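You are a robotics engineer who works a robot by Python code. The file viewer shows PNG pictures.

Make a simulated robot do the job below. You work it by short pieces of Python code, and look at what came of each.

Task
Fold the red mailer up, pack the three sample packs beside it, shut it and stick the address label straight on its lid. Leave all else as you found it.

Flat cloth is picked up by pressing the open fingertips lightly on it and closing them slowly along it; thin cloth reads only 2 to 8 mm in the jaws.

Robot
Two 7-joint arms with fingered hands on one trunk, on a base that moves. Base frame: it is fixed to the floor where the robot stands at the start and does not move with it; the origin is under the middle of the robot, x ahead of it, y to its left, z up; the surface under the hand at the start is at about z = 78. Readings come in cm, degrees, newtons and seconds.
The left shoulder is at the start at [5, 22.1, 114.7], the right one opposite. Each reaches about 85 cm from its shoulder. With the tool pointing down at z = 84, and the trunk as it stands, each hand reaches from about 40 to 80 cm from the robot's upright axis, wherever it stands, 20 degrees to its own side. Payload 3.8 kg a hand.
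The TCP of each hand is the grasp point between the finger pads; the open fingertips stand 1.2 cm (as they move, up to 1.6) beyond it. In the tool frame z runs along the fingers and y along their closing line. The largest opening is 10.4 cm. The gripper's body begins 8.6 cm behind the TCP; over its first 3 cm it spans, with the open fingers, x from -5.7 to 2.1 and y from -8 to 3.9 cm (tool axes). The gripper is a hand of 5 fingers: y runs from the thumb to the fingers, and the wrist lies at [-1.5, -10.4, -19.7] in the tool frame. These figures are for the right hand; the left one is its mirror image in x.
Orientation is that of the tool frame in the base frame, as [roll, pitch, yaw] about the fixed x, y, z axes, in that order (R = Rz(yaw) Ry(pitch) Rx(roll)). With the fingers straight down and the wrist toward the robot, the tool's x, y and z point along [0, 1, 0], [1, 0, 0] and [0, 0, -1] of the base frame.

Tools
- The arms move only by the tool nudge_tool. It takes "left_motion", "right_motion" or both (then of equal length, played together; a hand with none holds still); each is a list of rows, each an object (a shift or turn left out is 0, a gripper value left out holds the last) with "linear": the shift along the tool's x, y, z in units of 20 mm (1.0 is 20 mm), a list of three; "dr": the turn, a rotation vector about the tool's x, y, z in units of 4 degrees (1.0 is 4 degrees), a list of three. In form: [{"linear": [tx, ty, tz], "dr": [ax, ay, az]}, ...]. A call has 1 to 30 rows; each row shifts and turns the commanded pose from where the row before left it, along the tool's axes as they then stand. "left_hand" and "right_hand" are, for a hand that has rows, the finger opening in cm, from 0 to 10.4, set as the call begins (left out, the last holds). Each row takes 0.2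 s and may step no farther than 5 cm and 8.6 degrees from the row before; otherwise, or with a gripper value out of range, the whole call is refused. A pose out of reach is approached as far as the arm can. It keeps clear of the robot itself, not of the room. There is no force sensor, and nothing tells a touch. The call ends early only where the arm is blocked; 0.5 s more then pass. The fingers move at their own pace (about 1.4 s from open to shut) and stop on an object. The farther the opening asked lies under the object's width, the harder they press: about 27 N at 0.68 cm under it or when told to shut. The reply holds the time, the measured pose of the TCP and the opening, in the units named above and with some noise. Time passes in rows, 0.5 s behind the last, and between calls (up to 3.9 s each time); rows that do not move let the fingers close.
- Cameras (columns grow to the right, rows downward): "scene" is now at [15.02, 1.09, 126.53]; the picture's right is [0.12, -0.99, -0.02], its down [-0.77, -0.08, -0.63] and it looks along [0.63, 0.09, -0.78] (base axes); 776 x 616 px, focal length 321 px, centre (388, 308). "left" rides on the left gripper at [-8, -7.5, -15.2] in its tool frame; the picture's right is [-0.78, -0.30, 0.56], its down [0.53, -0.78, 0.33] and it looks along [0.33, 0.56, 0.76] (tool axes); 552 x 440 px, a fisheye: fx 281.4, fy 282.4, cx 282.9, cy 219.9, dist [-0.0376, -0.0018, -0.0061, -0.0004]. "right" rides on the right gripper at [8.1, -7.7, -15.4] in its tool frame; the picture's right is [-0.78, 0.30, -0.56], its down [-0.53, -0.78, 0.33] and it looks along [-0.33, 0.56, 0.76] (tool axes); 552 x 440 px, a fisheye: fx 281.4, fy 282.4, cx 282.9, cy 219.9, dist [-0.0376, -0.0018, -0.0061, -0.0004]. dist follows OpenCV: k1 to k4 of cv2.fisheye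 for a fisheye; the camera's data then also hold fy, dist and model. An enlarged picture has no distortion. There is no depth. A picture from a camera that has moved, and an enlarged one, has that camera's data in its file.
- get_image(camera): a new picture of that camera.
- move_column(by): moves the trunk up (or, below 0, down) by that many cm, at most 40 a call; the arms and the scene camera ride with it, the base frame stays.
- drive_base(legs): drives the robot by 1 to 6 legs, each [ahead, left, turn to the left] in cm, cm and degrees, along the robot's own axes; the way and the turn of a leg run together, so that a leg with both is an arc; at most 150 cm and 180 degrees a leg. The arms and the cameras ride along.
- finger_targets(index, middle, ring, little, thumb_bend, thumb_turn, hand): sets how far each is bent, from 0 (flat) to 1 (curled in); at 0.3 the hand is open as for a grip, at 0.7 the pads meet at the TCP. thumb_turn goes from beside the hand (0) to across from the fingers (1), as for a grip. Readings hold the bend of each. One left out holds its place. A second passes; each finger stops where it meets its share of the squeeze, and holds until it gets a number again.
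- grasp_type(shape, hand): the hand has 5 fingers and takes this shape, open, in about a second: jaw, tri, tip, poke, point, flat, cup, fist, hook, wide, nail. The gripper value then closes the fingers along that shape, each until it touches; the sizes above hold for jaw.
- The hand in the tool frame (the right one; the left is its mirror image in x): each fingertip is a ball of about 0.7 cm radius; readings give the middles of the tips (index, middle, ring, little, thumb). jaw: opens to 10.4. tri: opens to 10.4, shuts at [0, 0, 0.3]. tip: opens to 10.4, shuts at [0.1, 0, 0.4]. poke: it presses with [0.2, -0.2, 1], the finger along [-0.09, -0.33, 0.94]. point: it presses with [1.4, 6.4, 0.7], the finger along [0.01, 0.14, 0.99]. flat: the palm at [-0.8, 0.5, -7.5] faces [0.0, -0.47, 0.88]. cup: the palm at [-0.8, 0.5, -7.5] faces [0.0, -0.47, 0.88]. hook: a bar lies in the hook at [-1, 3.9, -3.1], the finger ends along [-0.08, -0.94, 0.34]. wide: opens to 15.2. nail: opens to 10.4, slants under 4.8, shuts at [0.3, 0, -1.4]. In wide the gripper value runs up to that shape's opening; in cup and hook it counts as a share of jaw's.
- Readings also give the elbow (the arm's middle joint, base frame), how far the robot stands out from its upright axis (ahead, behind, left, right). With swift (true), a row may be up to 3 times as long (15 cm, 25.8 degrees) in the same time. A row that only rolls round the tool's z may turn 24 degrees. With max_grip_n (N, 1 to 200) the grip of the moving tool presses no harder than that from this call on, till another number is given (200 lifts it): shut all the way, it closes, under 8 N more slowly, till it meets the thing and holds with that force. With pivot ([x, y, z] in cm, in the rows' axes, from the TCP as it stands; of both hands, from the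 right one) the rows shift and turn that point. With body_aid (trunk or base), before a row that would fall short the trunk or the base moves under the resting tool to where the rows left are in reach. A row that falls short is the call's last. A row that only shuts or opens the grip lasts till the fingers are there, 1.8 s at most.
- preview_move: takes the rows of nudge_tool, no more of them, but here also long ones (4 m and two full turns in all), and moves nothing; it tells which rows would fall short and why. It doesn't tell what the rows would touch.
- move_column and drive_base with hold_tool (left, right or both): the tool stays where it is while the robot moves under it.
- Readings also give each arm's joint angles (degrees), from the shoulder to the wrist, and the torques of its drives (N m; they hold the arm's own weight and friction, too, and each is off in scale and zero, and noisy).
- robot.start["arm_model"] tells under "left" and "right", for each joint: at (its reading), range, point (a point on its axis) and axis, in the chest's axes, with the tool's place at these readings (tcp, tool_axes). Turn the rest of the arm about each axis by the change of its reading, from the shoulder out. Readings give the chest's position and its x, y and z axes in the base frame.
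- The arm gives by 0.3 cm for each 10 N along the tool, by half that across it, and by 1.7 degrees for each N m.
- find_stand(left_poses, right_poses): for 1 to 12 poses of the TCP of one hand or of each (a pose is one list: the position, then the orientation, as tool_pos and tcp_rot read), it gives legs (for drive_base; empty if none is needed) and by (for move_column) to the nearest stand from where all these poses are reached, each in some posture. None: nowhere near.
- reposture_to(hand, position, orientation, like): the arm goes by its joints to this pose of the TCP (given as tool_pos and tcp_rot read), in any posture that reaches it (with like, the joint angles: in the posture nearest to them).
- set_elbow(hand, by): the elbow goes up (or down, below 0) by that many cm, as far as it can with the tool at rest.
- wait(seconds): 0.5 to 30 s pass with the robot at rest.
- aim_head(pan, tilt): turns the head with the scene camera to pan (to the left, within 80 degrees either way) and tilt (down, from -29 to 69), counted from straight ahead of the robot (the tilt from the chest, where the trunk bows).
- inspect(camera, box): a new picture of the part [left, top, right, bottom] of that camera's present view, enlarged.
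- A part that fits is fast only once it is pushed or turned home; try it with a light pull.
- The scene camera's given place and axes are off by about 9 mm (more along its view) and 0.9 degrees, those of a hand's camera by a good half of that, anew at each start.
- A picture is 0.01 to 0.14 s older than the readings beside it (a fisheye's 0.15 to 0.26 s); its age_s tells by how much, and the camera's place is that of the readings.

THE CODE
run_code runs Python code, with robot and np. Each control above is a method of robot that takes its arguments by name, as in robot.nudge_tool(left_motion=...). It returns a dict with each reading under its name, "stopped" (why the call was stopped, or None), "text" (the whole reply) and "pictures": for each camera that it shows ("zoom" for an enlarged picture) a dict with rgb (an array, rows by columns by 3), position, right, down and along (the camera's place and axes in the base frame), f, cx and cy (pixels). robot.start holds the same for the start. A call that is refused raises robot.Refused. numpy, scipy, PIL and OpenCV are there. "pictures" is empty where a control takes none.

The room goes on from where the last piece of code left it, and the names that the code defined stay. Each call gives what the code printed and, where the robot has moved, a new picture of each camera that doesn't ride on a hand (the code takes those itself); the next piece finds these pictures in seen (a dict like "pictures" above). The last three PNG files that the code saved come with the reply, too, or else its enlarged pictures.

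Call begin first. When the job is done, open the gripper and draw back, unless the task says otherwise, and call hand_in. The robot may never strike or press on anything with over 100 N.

Request:
begin()

```text
The code runs in /workdir/runs/start0.
time: 0.0
left_tool_pos: [44.21, 21.82, 102.07]
left_tcp_rot: [179.9, -0.1, 90.0]
left_finger_gap: 10.41
left_shape: jaw
left_bend: [0.3, 0.3, 0.3, 0.3, 0.3, 0.97]
left_fingertips: [[-0.62, 5.81, 0.3], [1.09, 5.89, 0.43], [2.76, 6.04, -0.03], [4.31, 5.75, -1.89], [0.01, -5.89, 0.17]]
left_joint angles: [41.2, 38.6, -10.3, 134.7, 41.5, -114.9, 36.4]
left_joint torques: [6.87, 5.54, 3.6, 2.8, -0.42, 0.82, -0.02]
left_elbow: [19.77, 40.03, 96.83]
right_tool_pos: [47.53, -14.1, 106.55]
right_tcp_rot: [-180.0, 0.0, 90.1]
right_finger_gap: 10.38
right_shape: jaw
right_bend: [0.3, 0.3, 0.3, 0.3, 0.3, 0.97]
right_fingertips: [[0.58, 5.81, 0.34], [-1.09, 5.88, 0.4], [-2.79, 5.89, -0.09], [-4.3, 5.71, -1.93], [0.06, -5.86, 0.24]]
right_joint angles: [83.4, 48.8, -52.5, 123.3, 60.5, -102.0, 60.4]
right_joint torques: [12.28, 0.76, 7.1, -0.01, -0.71, 0.47, -0.19]
right_elbow: [25.81, -42.65, 111.17]
trunk travel left (down, up): [-22.5, 23.1]
robot x, y, heading: [-0.23, 0.01, 0.0]
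stands out: [55.2, 33.1, 47.5, 50.0]
chest position: [1.07, 0.0, 115.22]
chest axes: [[0.99, 0.0, -0.1411], [0.0, 1.0, 0.0], [0.1411, 0.0, 0.99]]
head pan, tilt: [6.8, 42.8]
at 0 s; pictures: scene
```

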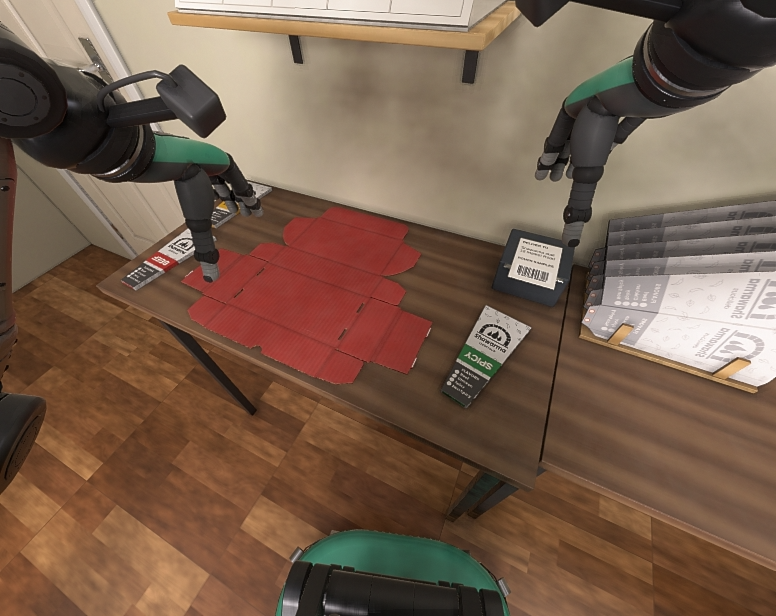

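```python
import numpy as np, cv2, json
from PIL import Image
print(robot.start.keys())
print(robot.start['arm_model'])
r=robot.inspect(camera='scene',box=[160,180,460,400])
Image.fromarray(r['pictures']['zoom']['rgb']).save('z1.png')
print({k:v for k,v in r['pictures']['zoom'].items() if k!='rgb'}, r['pictures']['zoom']['rgb'].shape)
r=robot.inspect(camera='scene',box=[420,210,620,420])
Image.fromarray(r['pictures']['zoom']['rgb']).save('z2.png')
r=robot.inspect(camera='scene',box=[90,160,290,320])
Image.fromarray(r['pictures']['zoom']['rgb']).save('z3.png')
print(r['text'])
```

```text
dict_keys(['stopped', 'text', 'time', 'left_tool_pos', 'left_tcp_rot', 'left_finger_gap', 'left_shape', 'left_bend', 'left_fingertips', 'left_joint angles', 'left_joint torques', 'left_elbow', 'right_tool_pos', 'right_tcp_rot', 'right_finger_gap', 'right_shape', 'right_bend', 'right_fingertips', 'right_joint angles', 'right_joint torques', 'right_elbow', 'trunk travel left (down, up)', 'robot x, y, heading', 'stands out', 'chest position', 'chest axes', 'head pan, tilt', 'pictures', 'arm_model'])
{'left': {'at': [41.2, 38.64, -10.29, 134.69, 41.49, -114.92, 36.41], 'range': [[-66.0, 170.0], [-23.0, 147.0], [-147.0, 147.0], [2.0, 144.0], [-164.0, 164.0], [-115.0, 115.0], [-172.0, 172.0]], 'point': [[3.97, 15.21, 0.02], [3.97, 22.11, 0.02], [8.48, 27.58, -5.13], [21.4, 39.93, -15.47], [26.45, 35.3, -6.98], [31.28, 23.3, 11.18], [35.18, 23.3, 7.3]], 'axis': [[0.0, -1.0, 0.0], [0.7523, 0.0, 0.6588], [-0.5146, -0.6244, 0.5876], [0.2704, -0.7685, -0.5799], [-0.2165, 0.5384, -0.8144], [-0.4189, -0.8048, -0.4206], [-0.7085, -0.0001, 0.7057]], 'slides': [False, False, False, False, False, False, False], 'tcp': [44.4, 21.8, -6.87], 'tool_axes': [[0.0, 1.0, 0.0001], [0.99, 0.0, 0.1411], [0.1411, 0.0001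, -0.99]]}, 'right': {'at': [83.39, 48.84, -52.52, 123.32, 60.48, -101.98, 60.36], 'range': [[-66.0, 170.0], [-23.0, 147.0], [-147.0, 147.0], [2.0, 144.0], [-164.0, 164.0], [-115.0, 115.0], [-172.0, 172.0]], 'point': [[3.97, -15.21, 0.02], [3.97, -22.11, 0.02], [9.7, -28.71, -0.64], [25.02, -42.55, -0.6], [29.77, -34.64, 5.22], [34.12, -15.69, 16.13], [38.02, -15.69, 12.25]], 'axis': [[0.0, -1.0, 0.0], [-0.1149, 0.0, -0.9934], [0.6538, -0.7529, -0.0756], [-0.3639, -0.4005, 0.841], [0.1953, 0.85, 0.4893], [0.6133, -0.4951, 0.6154], [0.7082, -0.0004, -0.7061]], 'slides': [False, False, False, False, False, False, False], 'tcp': [47.24, -14.19, -1.93], 'tool_axes': [[0.0007, 1.0, 0.0001], [0.9901, -0.0007, 0.1406], [0.1406, 0.0, -0.9901]]}}
{'position': array([ 15.02,   1.09, 126.53]), 'right': array([ 0.1166, -0.993 , -0.0166]), 'down': array([-0.7714, -0.08  , -0.6313]), 'along': array([ 0.6255,  0.0864, -0.7754]), 'f': 830.2, 'cx': 589.8, 'cy': 354.6, 'age_s': 0.09} (616, 776, 3)
3.85 times; it has an f, cx and cy of its own
at 0 s; pictures: z1.png, z2.png, z3.png
```

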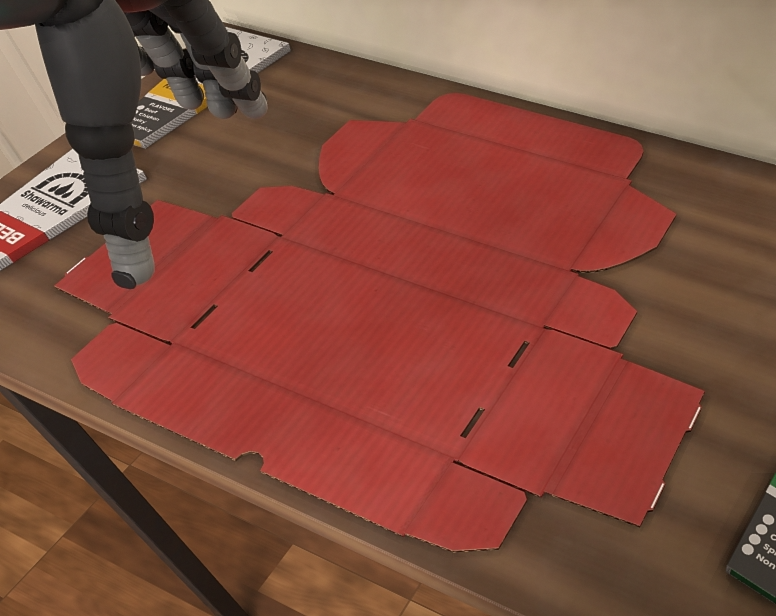

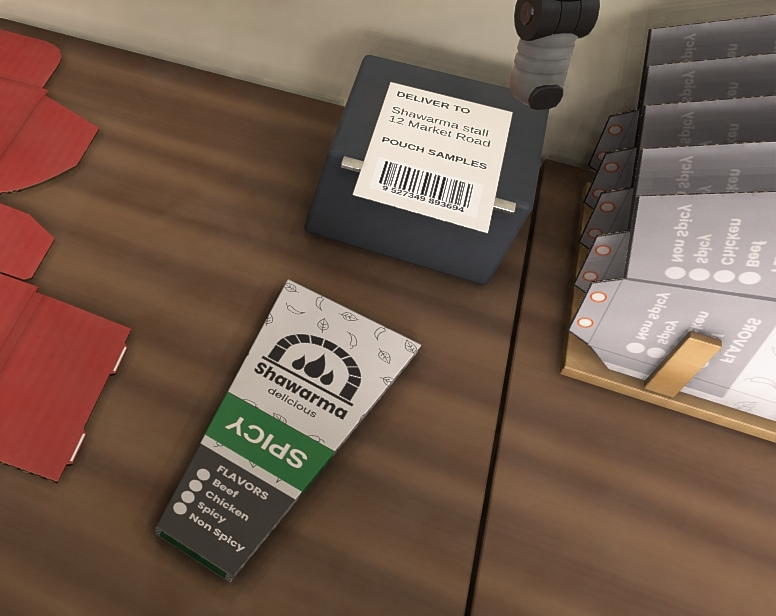

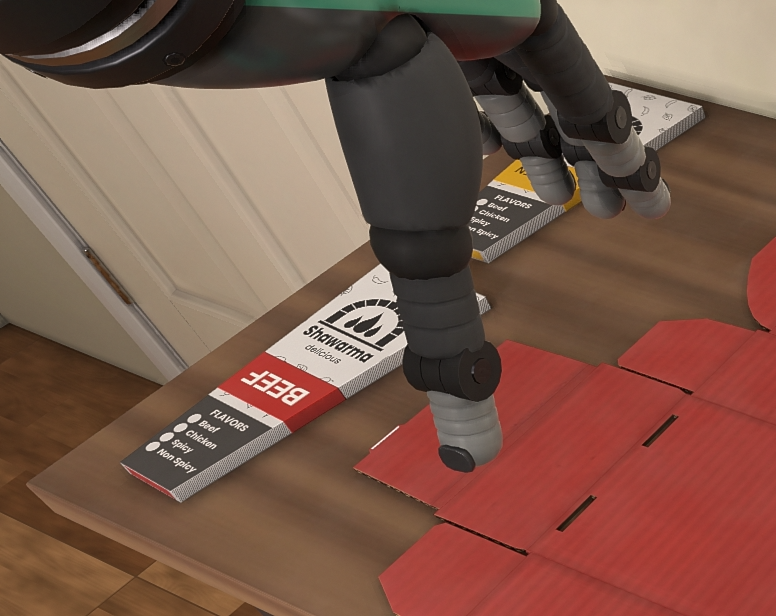

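```python
import time
from scipy.spatial.transform import Rotation as Ro
np.set_printoptions(precision=2,suppress=True,linewidth=160)
for c in ['left','right']:
    r=robot.get_image(camera=c)
    p=r['pictures'][c]
    print({k:v for k,v in p.items() if k!='rgb'})
    Image.fromarray(p['rgb']).save(c+'.png')
print(r.keys()); print(r['text'])
print([m for m in dir(robot) if not m.startswith('_')])
```

```text
{'position': array([ 36.62,  13.74, 117.33]), 'right': array([-0.3 , -0.78, -0.56]), 'down': array([-0.78,  0.53, -0.33]), 'along': array([ 0.56,  0.33, -0.76]), 'f': 281.4, 'cx': 282.9, 'cy': 219.9, 'fy': 282.4, 'dist': array([-0.04, -0.  , -0.01, -0.  ]), 'model': 'fisheye', 'age_s': 0.182}
{'position': array([ 40.08,  -6.05, 122.04]), 'right': array([ 0.29, -0.78,  0.56]), 'down': array([-0.78, -0.53, -0.33]), 'along': array([ 0.56, -0.33, -0.76]), 'f': 281.4, 'cx': 282.9, 'cy': 219.9, 'fy': 282.4, 'dist': array([-0.04, -0.  , -0.01, -0.  ]), 'model': 'fisheye', 'age_s': 0.185}
dict_keys(['stopped', 'text', 'taken', 'pictures'])
taken
['Refused', 'start']
at 0 s; pictures: left.png, right.png
```

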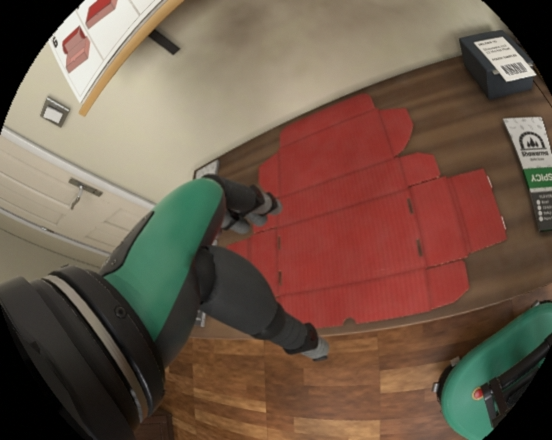

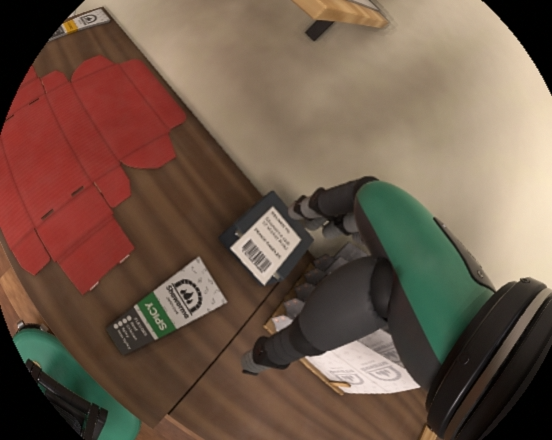

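```python
r=robot.aim_head(pan=10,tilt=-5)
print(r['text'])
```

```text
time: 1.6
left_tool_pos: [44.2, 21.82, 102.07]
left_tcp_rot: [179.9, -0.1, 90.0]
left_finger_gap: 10.41
left_shape: jaw
left_bend: [0.3, 0.3, 0.3, 0.3, 0.3, 0.97]
left_fingertips: [[-0.62, 5.81, 0.3], [1.09, 5.89, 0.43], [2.76, 6.04, -0.03], [4.31, 5.75, -1.89], [0.01, -5.89, 0.17]]
left_joint angles: [41.2, 38.6, -10.3, 134.7, 41.5, -114.9, 36.4]
left_joint torques: [6.93, 5.52, 3.49, 2.78, -0.41, 0.81, -0.02]
left_elbow: [19.77, 40.03, 96.83]
right_tool_pos: [47.53, -14.1, 106.55]
right_tcp_rot: [-180.0, 0.0, 90.1]
right_finger_gap: 10.38
right_shape: jaw
right_bend: [0.3, 0.3, 0.3, 0.3, 0.3, 0.97]
right_fingertips: [[0.58, 5.81, 0.34], [-1.09, 5.88, 0.4], [-2.79, 5.89, -0.09], [-4.3, 5.71, -1.93], [0.06, -5.86, 0.24]]
right_joint angles: [83.4, 48.8, -52.5, 123.3, 60.5, -102.0, 60.4]
right_joint torques: [12.19, 0.5, 6.78, -0.11, -0.66, 0.37, -0.22]
right_elbow: [25.81, -42.65, 111.17]
trunk travel left (down, up): [-22.5, 23.1]
robot x, y, heading: [-0.23, 0.01, 0.0]
stands out: [55.2, 33.1, 47.5, 50.0]
chest position: [1.07, 0.0, 115.22]
chest axes: [[0.99, 0.0, -0.141], [0.0, 1.0, 0.0], [0.141, 0.0, 0.99]]
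head pan, tilt: [10.1, -4.9]
at 2 s; pictures: scene
```

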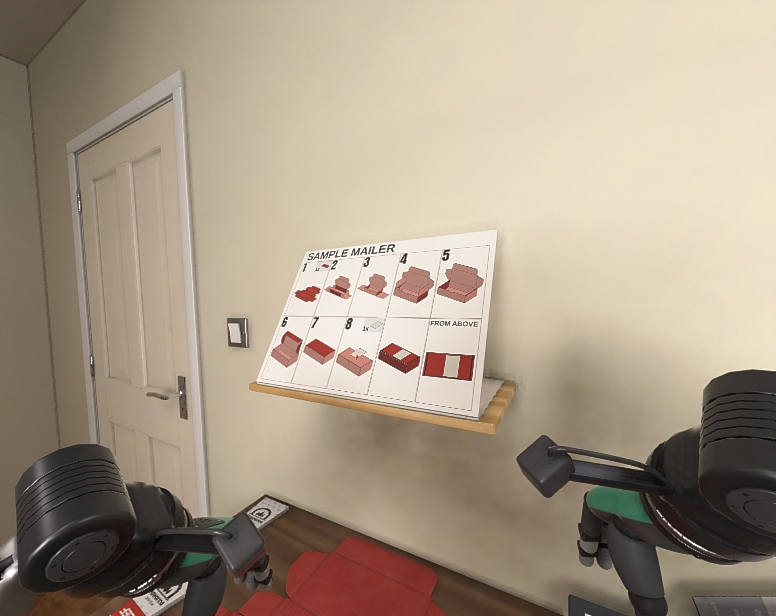

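```python
def zoom(box,name,cam='scene'):
    r=robot.inspect(camera=cam,box=[int(b) for b in box])
    p=r['pictures']['zoom']
    Image.fromarray(p['rgb']).save(name)
    return p
zoom([280,240,400,325],'z1.png')
zoom([375,235,500,325],'z2.png')
zoom([255,305,385,400],'z3.png')
```

```text
at 2 s; pictures: z1.png, z2.png, z3.png
```

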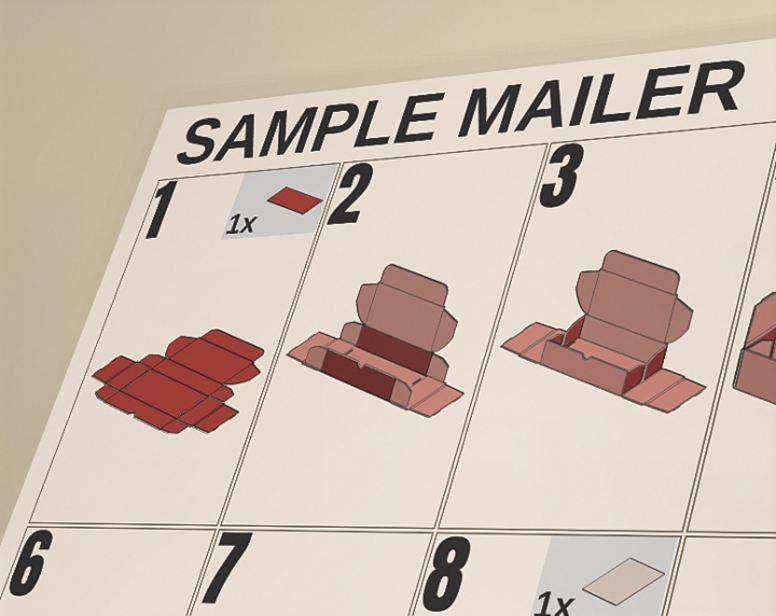

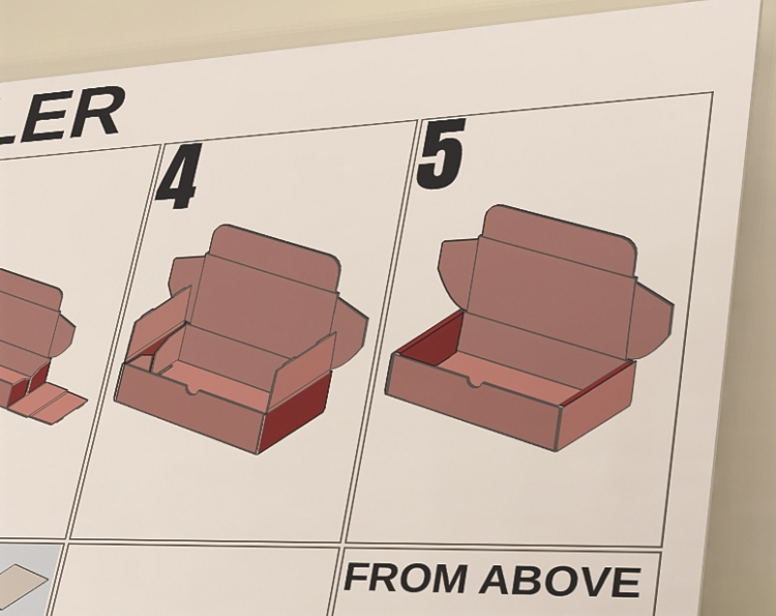

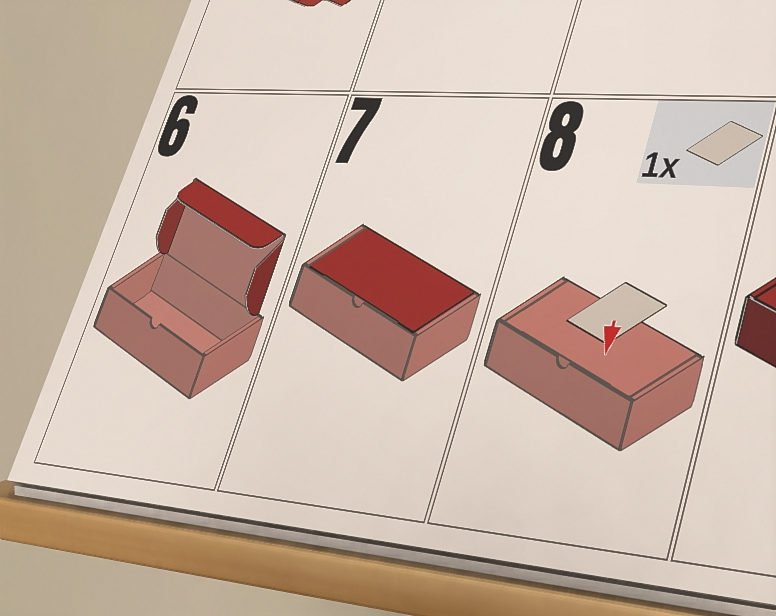

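```python
zoom([360,310,490,410],'z1.png')
zoom([250,220,510,420],'z2.png')
```

```text
at 2 s; pictures: z1.png, z2.png
```

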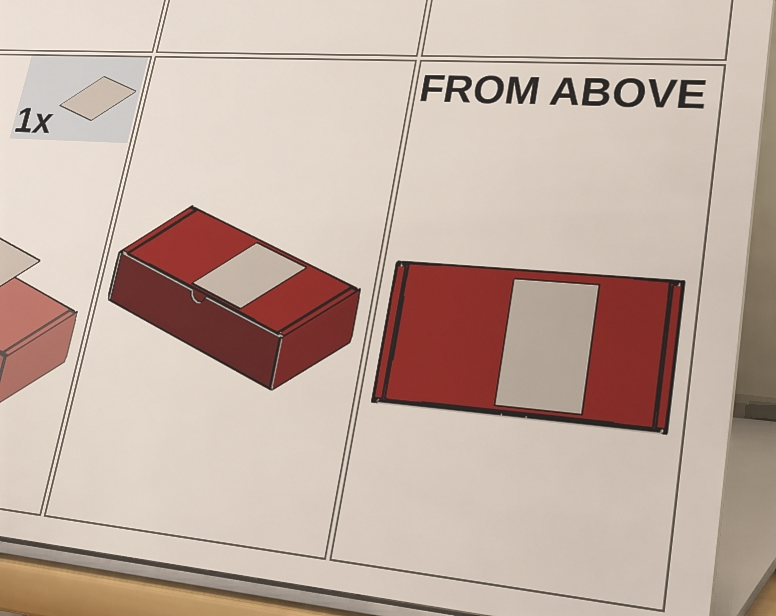

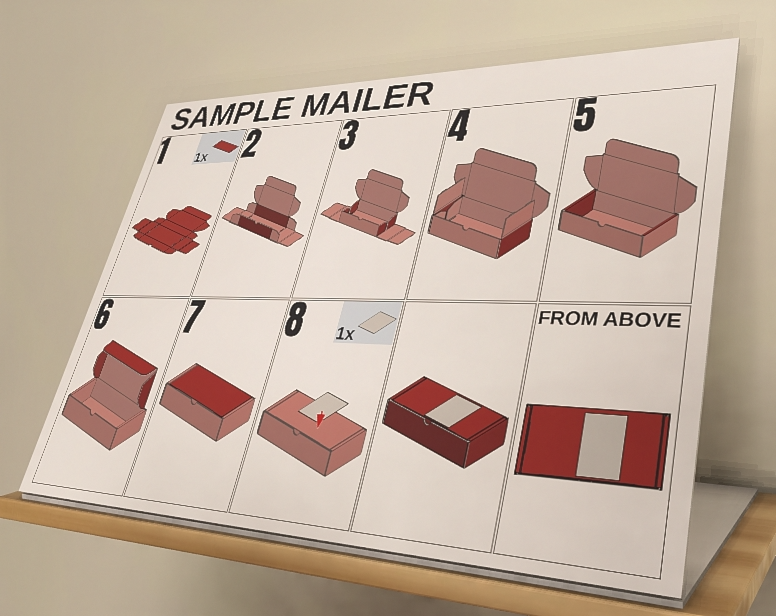

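```python
open('lib.py','w').write('''
import numpy as np, cv2
from PIL import Image
from scipy.spatial.transform import Rotation as Ro
def proj(p,P):
    P=np.asarray(P,float); d=P-np.asarray(p['position'])
    x=d@np.asarray(p['right']); y=d@np.asarray(p['down']); z=d@np.asarray(p['along'])
    if p.get('model')=='fisheye':
        r=np.hypot(x,y)+1e-9; th=np.arctan2(r,z); k=p['dist']
        td=th*(1+k[0]*th**2+k[1]*th**4+k[2]*th**6+k[3]*th**8)
        return np.stack([p['f']*td*x/r+p['cx'],p['fy']*td*y/r+p['cy']],-1)
    z=np.where(z<1e-3,1e-3,z)
    return np.stack([p['f']*x/z+p['cx'],p['f']*y/z+p['cy']],-1)
def ray(p,u,v):
    if p.get('model')=='fisheye':
        a=(u-p['cx'])/p['f']; b=(v-p['cy'])/p['fy']; td=np.hypot(a,b)+1e-9; th=td; k=p['dist']
        for i in range(20): th=td/(1+k[0]*th**2+k[1]*th**4+k[2]*th**6+k[3]*th**8)
        x,y,z=np.sin(th)*a/td,np.sin(th)*b/td,np.cos(th)
    else: x,y,z=(u-p['cx'])/p['f'],(v-p['cy'])/p['f'],1
    d=x*np.asarray(p['right'])+y*np.asarray(p['down'])+z*np.asarray(p['along'])
    return d/np.linalg.norm(d)
def bp(p,u,v,z):
    d=ray(p,u,v); o=np.asarray(p['position']); return o+d*(z-o[2])/d[2]
def tri(obs):
    A=np.zeros((3,3)); b=np.zeros(3)
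    for p,u,v in obs:
        d=ray(p,u,v); M=np.eye(3)-np.outer(d,d); A+=M; b+=M@np.asarray(p['position'])
    X=np.linalg.solve(A,b)
    res=[np.linalg.norm(np.cross(X-np.asarray(p['position']),ray(p,u,v))) for p,u,v in obs]
    return X,np.array(res)
''')
exec(open('lib.py').read())
def ortho(p,x0,x1,y0,y1,z,s=10,name=None,grid=5,T=None):
    # picture up = +x, left = +y
    xs=x1-np.arange(int((x1-x0)*s))/s; ys=y1-np.arange(int((y1-y0)*s))/s
    X,Y=np.meshgrid(xs,ys,indexing='ij')
    P=np.stack([X,Y,np.full_like(X,z)],-1)
    if T is not None: P=T(P)
    uv=proj(p,P).astype(np.float32)
    im=cv2.remap(np.ascontiguousarray(p['rgb']),uv[...,0],uv[...,1],cv2.INTER_CUBIC)
    if grid:
        ov=im.copy()
        for x in np.arange(np.ceil(x0/grid)*grid,x1,grid):
            r_=int(round((x1-x)*s)); cv2.line(ov,(0,r_),(im.shape[1],r_),(0,255,255),1)
        for y in np.arange(np.ceil(y0/grid)*grid,y1,grid):
            c_=int(round((y1-y)*s)); cv2.line(ov,(c_,0),(c_,im.shape[0]),(0,255,255),1)
        im=cv2.addWeighted(im,0.75,ov,0.25,0)
        for x in np.arange(np.ceil(x0/grid)*grid,x1,grid):
            cv2.putText(im,'%g'%x,(2,int((x1-x)*s)-2),cv2.FONT_HERSHEY_SIMPLEX,0.4,(255,255,0),1)
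        for y in np.arange(np.ceil(y0/grid)*grid,y1,grid):
            cv2.putText(im,'%g'%y,(int((y1-y)*s)+2,12),cv2.FONT_HERSHEY_SIMPLEX,0.4,(255,255,0),1)
    if name: Image.fromarray(im).save(name)
    return im
p0=robot.start['pictures']['scene']
ortho(p0,15,90,-40,70,78,s=9,name='o.png')
r=robot.aim_head(pan=15,tilt=48)
```

```text
at 3 s; pictures: scene, o.png
```

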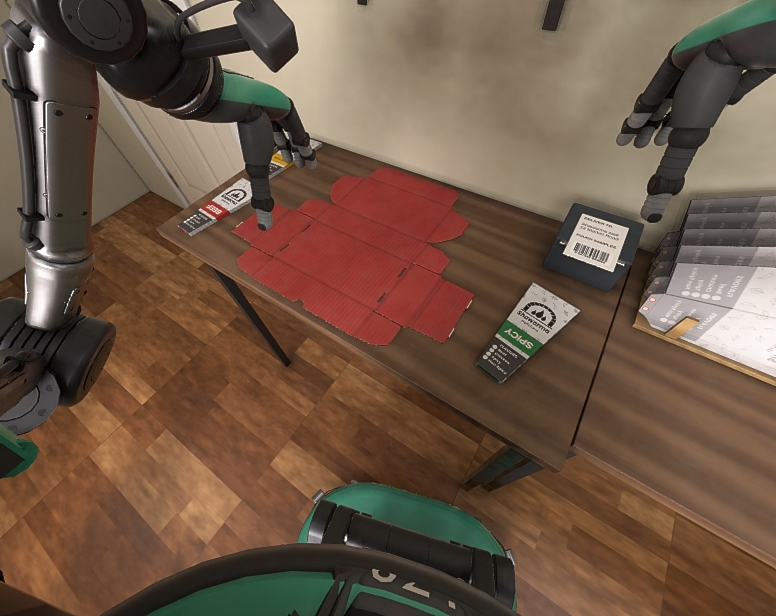

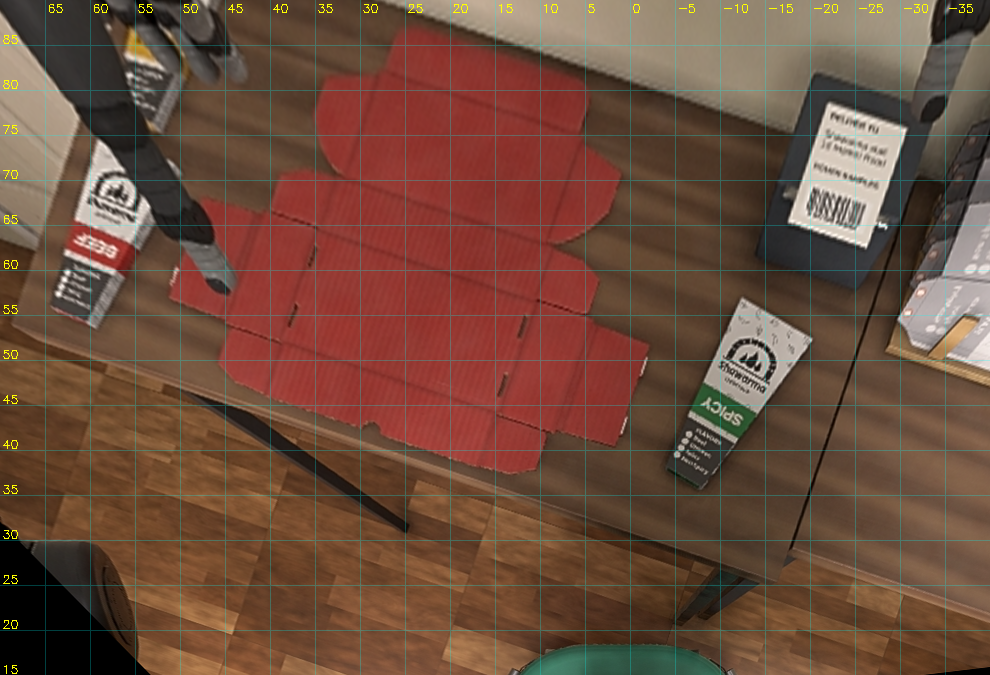

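```python
pA=seen['scene']
r=robot.aim_head(pan=75,tilt=40)
```

```text
at 5 s; pictures: scene
```

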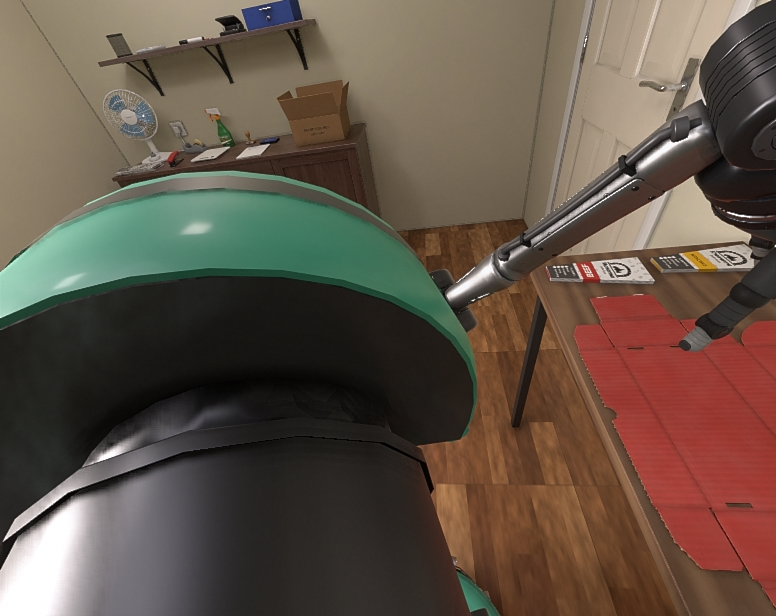

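```python
pB=seen['scene']
r=robot.aim_head(pan=0,tilt=35)
pC=r['pictures']['scene']
Image.fromarray(pC['rgb']).save('pC.png')
r=robot.drive_base(legs=[[0,0,-17.7],[-7.6,40.1,0]])
print(r['text'])
```

```text
Traceback (most recent call last):
  File "code8", line 3, in <module>
    pC=r['pictures']['scene']
       ~~~~~~~~~~~~~^^^^^^^^^
KeyError: 'scene'
at 7 s; pictures: scene
```

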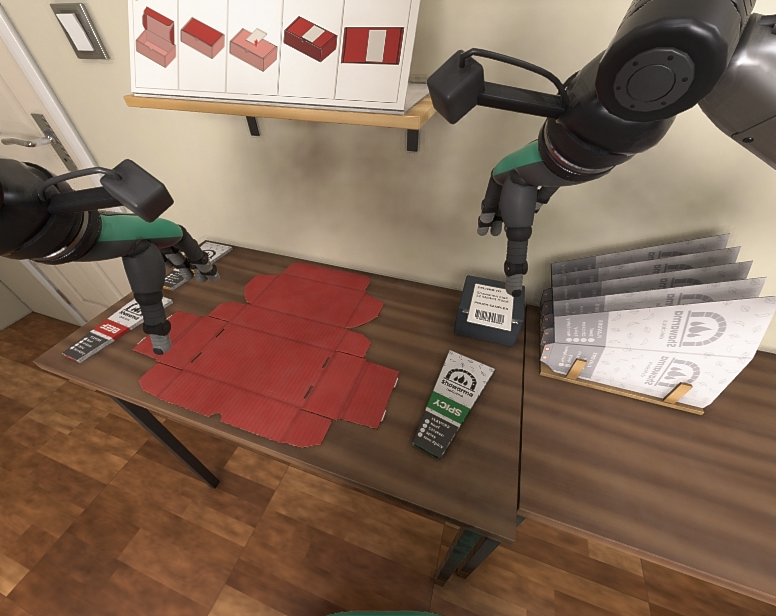

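```python
pC=seen['scene']
r=robot.drive_base(legs=[[0,0,-17.7],[-7.6,40.1,0]])
print(r['text'])
```

```text
time: 10.7
left_tool_pos: [53.35, 47.17, 102.21]
left_tcp_rot: [-180.0, -0.1, 72.5]
left_finger_gap: 10.41
left_shape: jaw
left_bend: [0.3, 0.3, 0.3, 0.3, 0.3, 0.97]
left_fingertips: [[-0.62, 5.81, 0.3], [1.09, 5.89, 0.43], [2.76, 6.04, -0.03], [4.31, 5.75, -1.89], [0.01, -5.89, 0.17]]
left_joint angles: [41.2, 38.6, -10.3, 134.7, 41.5, -114.9, 36.4]
left_joint torques: [7.27, 5.28, 3.49, 2.6, -0.49, 0.67, -0.02]
left_elbow: [36.11, 71.9, 96.89]
right_tool_pos: [45.94, 11.95, 106.63]
right_tcp_rot: [-179.9, 0.0, 72.5]
right_finger_gap: 10.38
right_shape: jaw
right_bend: [0.3, 0.3, 0.3, 0.3, 0.3, 0.97]
right_fingertips: [[0.58, 5.81, 0.34], [-1.09, 5.88, 0.4], [-2.79, 5.89, -0.09], [-4.3, 5.71, -1.93], [0.06, -5.86, 0.24]]
right_joint angles: [83.4, 48.9, -52.5, 123.3, 60.5, -102.0, 60.3]
right_joint torques: [11.9, 0.93, 6.92, -0.03, -0.61, 0.61, -0.09]
right_elbow: [16.34, -8.59, 111.02]
trunk travel left (down, up): [-22.5, 23.1]
robot x, y, heading: [4.31, 40.06, -17.4]
stands out: [55.3, 32.6, 47.4, 50.1]
chest position: [5.71, 39.38, 115.24]
chest axes: [[0.9443, -0.2973, -0.1412], [0.3006, 0.9538, 0.0016], [0.1342, -0.0439, 0.99]]
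head pan, tilt: [0.0, 35.0]
at 11 s; pictures: scene
```

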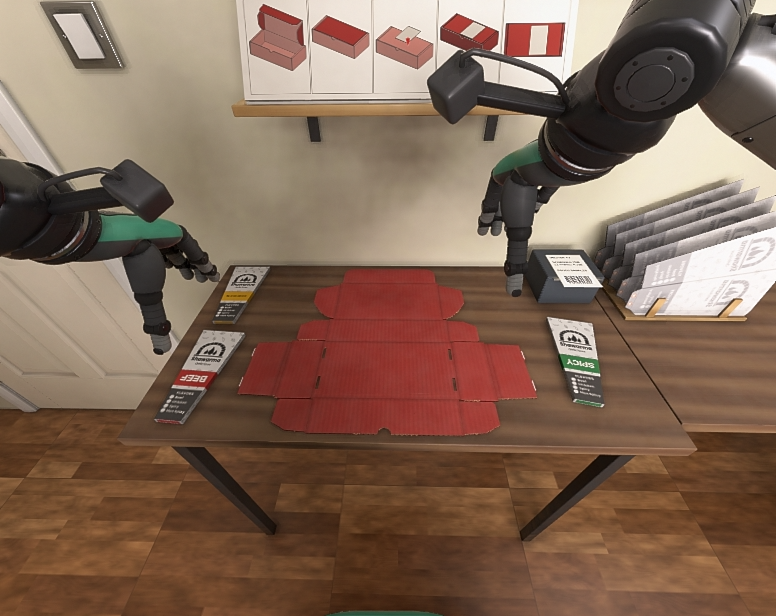

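```python
pD=seen['scene']
print('shelf L',tri([(pC,124,97),(pD,232,106)]))
print('table corner FL',tri([(pC,34,362),(pD,120,439)]))
print('table corner FR',tri([(pC,515,541),(pD,696,450)]))
print('notch',tri([(pC,216,414),(pD,384,429)]))
print('side R corner',tri([(pC,381,428),(pD,537,398)]))
print('side R corner',tri([(pC,400,371),(pD,519,346)]))
print('side L corner',tri([(pC,132,350),(pD,237,394)]))
H0=np.radians(-17.4); O0=np.array([4.31,40.06,0])
RW=Ro.from_euler('z',H0).as_matrix()
def W2B(P): return np.asarray(P,float)@RW.T+O0
def B2W(P): return (np.asarray(P,float)-O0)@RW
print(B2W(tri([(pC,124,97),(pD,232,106)])[0]))
pz=zoom([220,240,560,460],'z1.png')
ortho(pz,33,88,-30,30,78,s=16,name='o.png',T=W2B)
ortho(pD,30,90,-55,50,78,s=9,name='o2.png',T=W2B)
```

```text
shelf L (array([ 73.01,  39.86, 118.  ]), array([0.18, 0.18]))
table corner FL (array([54.39, 68.83, 77.49]), array([0.22, 0.22]))
table corner FR (array([ 25.52, -16.16,  78.22]), array([0.14, 0.14]))
notch (array([42.76, 28.42, 78.74]), array([0.2, 0.2]))
side R corner (array([40.68,  1.14, 77.8 ]), array([0.08, 0.08]))
side R corner (array([51.39, -2.22, 78.49]), array([0.08, 0.08]))
side L corner (array([57.09, 51.14, 77.87]), array([0.23, 0.23]))
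[ 65.62  20.35 118.  ]
at 11 s; pictures: z1.png, o.png, o2.png
```

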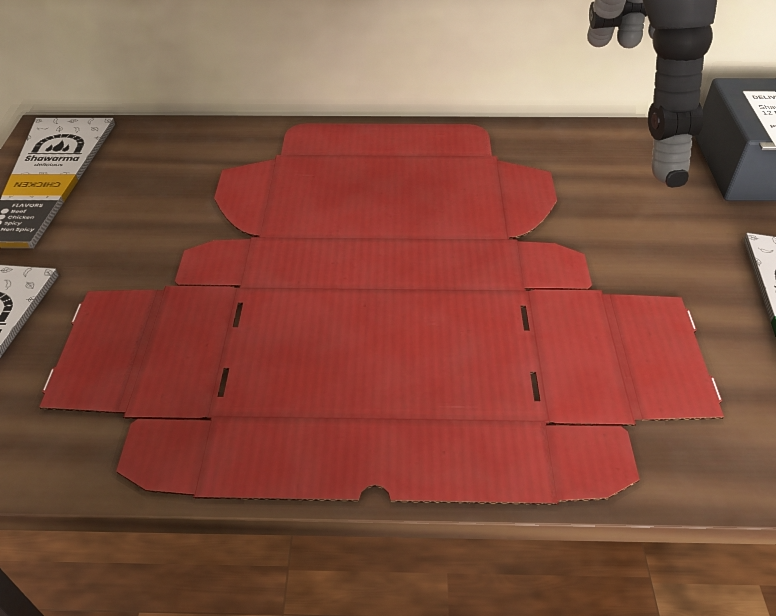

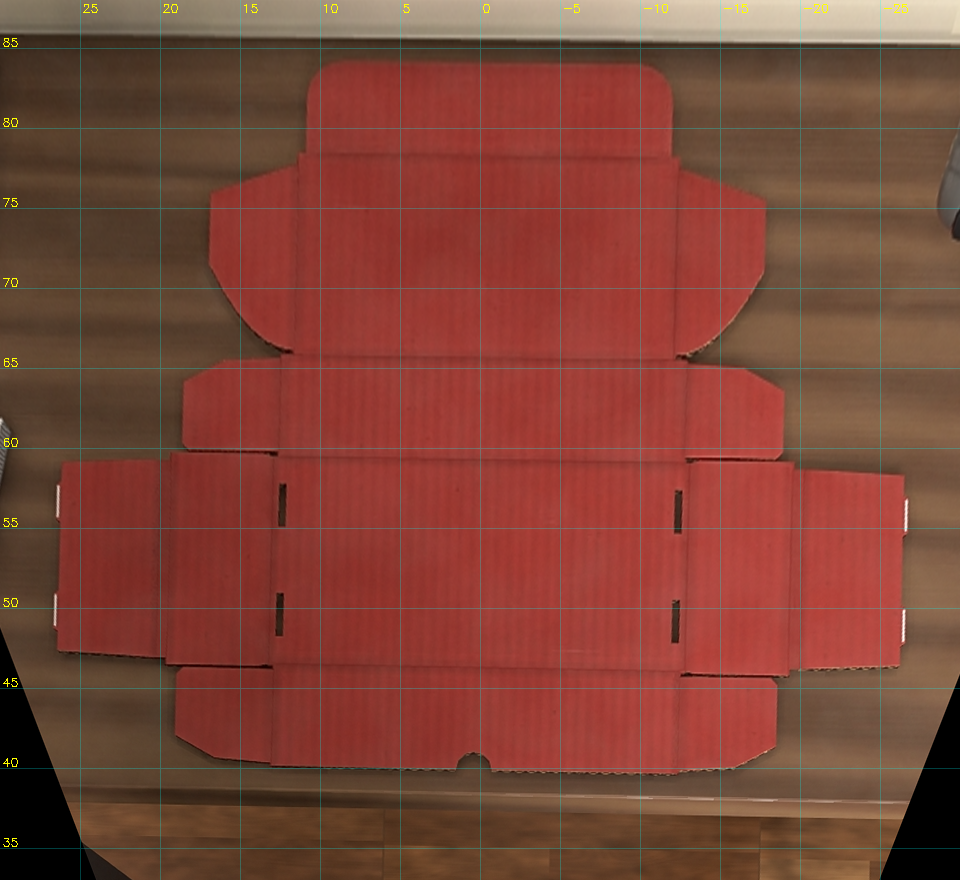

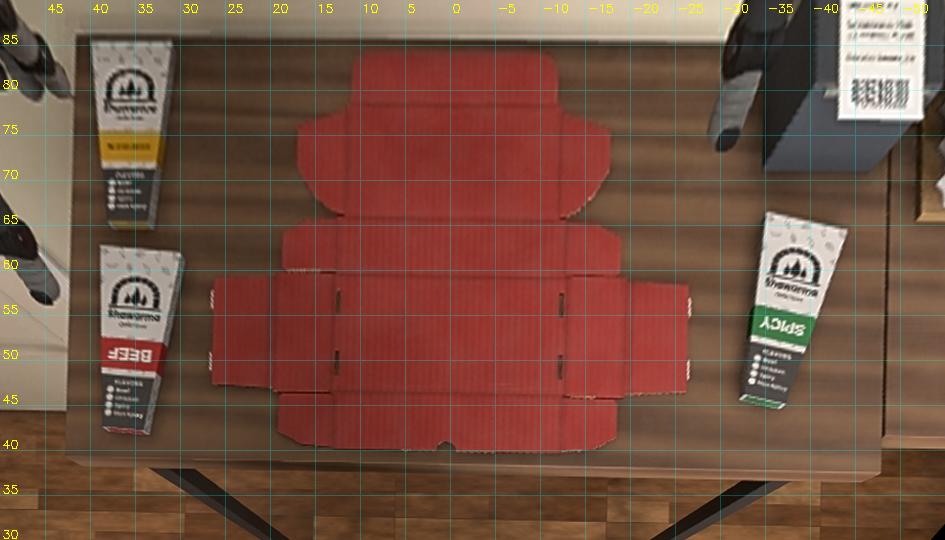

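```python
open('lib2.py','w').write('''
S={}   # last readings
CMD={}
def upd(r):
    for k,v in r.items():
        if k not in('pictures','text'): S[k]=v
    return r
def meas(h):
    return B2W(np.array(S[h+'_tool_pos'])), RW.T@Ro.from_euler('xyz',S[h+'_tcp_rot'],degrees=True).as_matrix()
def sync(h=None):
    for k in ([h] if h else ['left','right']): CMD[k]=meas(k)
def tips(h):
    p,R=meas(h); return p+np.array(S[h+'_fingertips'])@R.T
def rot(ax,deg):
    a={'x':[1,0,0],'y':[0,1,0],'z':[0,0,1]}[ax] if isinstance(ax,str) else ax
    a=np.array(a,float); return Ro.from_rotvec(a/np.linalg.norm(a)*np.radians(deg)).as_matrix()
RD=np.array([[0,1,0],[1,0,0],[0,0,-1]],float)
def ang(Ra,Rb): return np.degrees(Ro.from_matrix(Ra.T@Rb).magnitude())
def interp(a,b,n,piv=None):
    piv=np.zeros(3) if piv is None else np.asarray(piv,float)
    rv=Ro.from_matrix(a[1].T@b[1]).as_rotvec(); out=[]
    qa=a[0]+a[1]@piv; qb=b[0]+b[1]@piv
    for i in range(1,n+1):
        t=i/n; R=a[1]@Ro.from_rotvec(rv*t).as_matrix(); out.append((qa+(qb-qa)*t-R@piv,R))
    return out
def rows_of(start,poses):
    rows=[]; p,R=start
    for q,Q in poses:
        rows.append({'linear':[float(x) for x in R.T@(q-p)/2],'dr':[float(x) for x in np.degrees(Ro.from_matrix(R.T@Q).as_rotvec())/4]}); p,R=q,Q
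    return rows
def nsteps(a,b,v,w): return max(1,int(np.ceil(max(np.linalg.norm(a[0]-b[0])/v,ang(a[1],b[1])/w)-1e-6)))
def plan(L=None,R=None,v=2.0,w=6.0,piv={}):
    W={}
    for h,x in (('left',L),('right',R)):
        if x is None: continue
        if isinstance(x,tuple): x=[x]
        W[h]=[(np.asarray(p,float),np.asarray(Q,float)) for p,Q in x]
    m=max(len(x) for x in W.values()); out={h:[] for h in W}; cur={h:CMD[h] for h in W}
    for i in range(m):
        tg={h:W[h][min(i,len(W[h])-1)] for h in W}
        n=max(nsteps(cur[h],tg[h],v,w) for h in W)
        for h in W: out[h]+=interp(cur[h],tg[h],n,piv.get(h)); cur[h]=tg[h]
    return out
def stat(hs=('left','right')):
    for h in hs:
        p,R=meas(h); e=p-CMD[h][0]
        print(h,'p',p,'err',e,'angerr %.1f'%ang(R,CMD[h][1]),'gap',S[h+'_finger_gap'],'q',S[h+'_joint angles'])
def go(L=None,R=None,v=2.0,w=6.0,lh=None,rh=None,piv={},quiet=False,**kw):
    P=plan(L,R,v,w,piv); n=len(next(iter(P.values())))
    for i in range(0,n,30):
        a=dict(kw)
        for h in P: a[h+'_motion']=rows_of(CMD[h],P[h][i:i+30])
        if i==0 and lh is not None: a['left_hand']=lh
        if i==0 and rh is not None: a['right_hand']=rh
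        r=upd(robot.nudge_tool(**a))
        for h in P: CMD[h]=P[h][i:i+30][-1]
        extra=[l for l in r['text'].split(chr(10)) if not any(l.startswith(s) for s in('time','left_','right_','trunk tr','robot x','stands','chest','head'))]
        if r['stopped'] or extra: print('STOP:',r['stopped'],extra)
        if r['stopped']:
            stat(P.keys())
            for h in P: sync(h)
            raise RuntimeError('stopped')
    if not quiet: stat(P.keys())
    return r
def pv(L=None,R=None,v=4.5,w=8.0,piv={}):
    P=plan(L,R,v,w,piv); n=len(next(iter(P.values())))
    if n>30:
        k=int(np.ceil(n/30)); P={h:(P[h][::-1][::k])[::-1] for h in P}
    r=robot.preview_move(**{h+'_motion':rows_of(CMD[h],P[h]) for h in P}); print(r['text']); return r
def fing(h,**k):
    r=upd(robot.finger_targets(hand=h,**k)); return r
def shape(h,s): return upd(robot.grasp_type(shape=s,hand=h))
def pic(cam,name=None):
    p=robot.get_image(camera=cam)['pictures'][cam]
    if name: Image.fromarray(p['rgb']).save(name)
    return p
''')
exec(open('lib2.py').read())
upd(robot.wait(seconds=0.5)); sync(); stat()
FT={}
for b in [0,0.1,0.2,0.3,0.4,0.5,0.6,0.7,0.8,0.9,1.0]:
    fing('right',index=b,middle=b,ring=b,little=b,thumb_bend=0,thumb_turn=0)
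    FT[b]=np.array(S['right_fingertips']); print(b,S['right_bend'],S['right_fingertips'])
fing('right',index=0,middle=0,ring=0,little=0)
TT={}
for t in [0,0.5,1.0]:
  for b in [0,0.3,0.5,0.7,1.0]:
    fing('right',thumb_bend=b,thumb_turn=t); TT[(t,b)]=np.array(S['right_fingertips'][4]); print(t,b,S['right_bend'][4:],S['right_fingertips'][4])
for s in ['nail','poke','point','flat','hook','wide','tip','jaw']:
    shape('right',s); print(s,S['right_bend'],S['right_fingertips'],S['right_finger_gap'])
```

```text
left p [ 44.46  21.62 102.08] err [0. 0. 0.] angerr 0.0 gap 10.41 q [41.2, 38.6, -10.3, 134.7, 41.5, -114.9, 36.4]
right p [ 47.99 -14.45 106.57] err [0. 0. 0.] angerr 0.0 gap 10.38 q [83.4, 48.9, -52.5, 123.3, 60.5, -102.0, 60.3]
0 [0.2, 0.06, 0.01, 0.19, 0.0, 0.65] [[0.95, 7.14, -0.3], [-1.14, 9.9, -1.39], [-3.36, 9.72, -2.43], [-4.91, 6.36, -2.37], [5.2, -7.81, -1.94]]
0.1 [0.09, 0.1, 0.1, 0.09, 0.08, 0.32] [[1.07, 8.6, -1.45], [-1.04, 9.31, -0.67], [-3.06, 8.71, -1.35], [-5.08, 7.1, -2.95], [9.02, -6.39, -5.02]]
0.2 [0.19, 0.2, 0.2, 0.19, 0.0, 0.05] [[0.77, 7.24, -0.42], [-1.11, 7.64, 0.0], [-2.86, 7.36, -0.49], [-4.72, 6.31, -2.35], [10.69, -4.69, -8.87]]
0.3 [0.3, 0.3, 0.3, 0.29, 0.0, 0.04] [[0.58, 5.92, 0.3], [-1.1, 6.02, 0.37], [-2.78, 6.02, -0.01], [-4.41, 5.73, -1.95], [10.73, -4.65, -9.02]]
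0.4 [0.29, 0.4, 0.4, 0.39, 0.0, 0.04] [[0.58, 6.0, 0.18], [-1.08, 4.66, 0.39], [-2.81, 4.69, 0.03], [-4.28, 4.84, -1.54], [10.73, -4.65, -9.02]]
0.5 [0.45, 0.5, 0.5, 0.41, 0.0, 0.04] [[0.58, 3.82, 0.62], [-1.13, 3.28, 0.43], [-2.82, 3.37, 0.04], [-4.54, 4.58, -1.43], [10.73, -4.65, -9.02]]
0.6 [0.59, 0.6, 0.6, 0.47, 0.0, 0.04] [[0.65, 2.03, 0.34], [-1.1, 2.11, 0.44], [-2.79, 2.17, 0.0], [-4.63, 3.72, -1.04], [10.73, -4.65, -9.02]]
0.7 [0.69, 0.7, 0.69, 0.54, 0.0, 0.04] [[0.63, 0.69, 0.38], [-1.07, 0.75, 0.33], [-2.83, 0.78, 0.09], [-4.27, 2.6, -0.83], [10.73, -4.65, -9.02]]
0.8 [0.77, 0.8, 0.8, 0.61, 0.0, 0.04] [[0.5, -0.7, -0.66], [-0.91, -1.0, -1.67], [-2.53, -1.16, -1.79], [-4.09, 1.69, -0.89], [10.73, -4.65, -9.02]]
0.9 [0.85, 0.9, 0.9, 0.68, 0.0, 0.04] [[0.51, -1.67, -2.65], [-0.95, -1.4, -3.77], [-2.48, -1.72, -4.33], [-4.05, 0.67, -1.01], [10.73, -4.65, -9.02]]
1.0 [0.93, 1.0, 1.0, 0.71, 0.0, 0.04] [[0.47, -1.47, -4.65], [-0.92, -0.64, -5.67], [-2.54, -1.13, -6.18], [-4.02, 0.13, -1.12], [10.73, -4.65, -9.02]]
0 0 [0.0, 0.04] [10.73, -4.65, -9.02]
0 0.3 [0.29, 0.01] [10.82, -2.79, -7.93]
0 0.5 [0.34, 0.1] [10.62, -1.75, -7.57]
0 0.7 [0.34, 0.09] [9.53, 1.29, -6.58]
0 1.0 [0.98, 0.24] [5.27, 4.2, -5.2]
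0.5 0 [0.05, 0.38] [7.89, -6.72, -3.53]
0.5 0.3 [0.3, 0.51] [7.02, -5.55, -2.06]
0.5 0.5 [0.32, 0.57] [7.03, -4.46, -1.79]
0.5 0.7 [0.17, 0.5] [6.3, -1.62, -1.01]
0.5 1.0 [0.97, 0.24] [3.62, 3.31, -3.23]
1.0 0 [0.04, 0.41] [7.08, -7.14, -2.94]
1.0 0.3 [0.32, 0.95] [1.25, -6.0, 0.12]
1.0 0.5 [0.32, 1.0] [-0.33, -4.89, 0.4]
1.0 0.7 [0.32, 1.0] [-0.24, -1.7, 0.54]
1.0 1.0 [0.79, 0.85] [0.52, 1.69, -0.51]
nail [0.31, 0.9, 0.93, 0.92, 0.32, 0.97] [[0.02, 5.88, 0.17], [-0.93, -0.29, -4.18], [-2.56, -0.67, -5.31], [-3.88, -0.79, -5.53], [0.06, -5.51, 0.27]] 9.34
poke [0.65, 0.9, 0.92, 0.92, 1.0, 0.93] [[0.09, 0.73, 0.5], [-0.9, -0.38, -4.26], [-2.57, -0.75, -5.05], [-3.82, -0.75, -5.52], [1.07, 0.13, -3.83]] 0.01
point [0.27, 0.98, 0.97, 0.96, 1.0, 0.57] [[1.25, 6.14, 0.2], [-0.93, -0.7, -5.55], [-2.48, -1.02, -5.74], [-3.71, -0.98, -6.12], [1.95, 3.18, -2.65]] 0.01
flat [0.03, 0.06, 0.05, 0.15, 0.34, 0.22] [[1.01, 9.22, -1.92], [-1.07, 9.79, -1.09], [-3.27, 9.17, -1.91], [-5.56, 6.66, -2.77], [4.19, 5.62, -4.83]] 0.01
hook [0.58, 0.51, 0.54, 0.61, 0.35, 0.15] [[0.8, 3.4, -1.62], [-0.97, 3.79, -0.87], [-2.77, 3.44, -1.39], [-4.84, 2.61, -2.84], [4.96, 4.93, -4.17]] 3.99
wide [0.16, 0.18, 0.16, 0.01, 0.0, 0.77] [[0.56, 7.99, -1.28], [-1.04, 7.97, -1.16], [-2.75, 7.97, -1.5], [-4.55, 7.52, -3.56], [0.74, -7.88, -1.02]] 12.74
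tip [0.3, 0.92, 0.93, 0.92, 0.33, 0.96] [[-0.01, 5.78, 0.28], [-0.87, -0.31, -4.62], [-2.59, -0.68, -5.08], [-3.75, -0.85, -5.49], [0.28, -6.05, 0.21]] 10.27
jaw [0.31, 0.33, 0.37, 0.41, 0.3, 0.97] [[0.61, 5.78, 0.3], [-1.02, 5.54, 0.5], [-2.66, 5.05, 0.22], [-4.34, 4.76, -1.53], [0.19, -5.88, 0.2]] 10.08
at 53 s; pictures: scene
```

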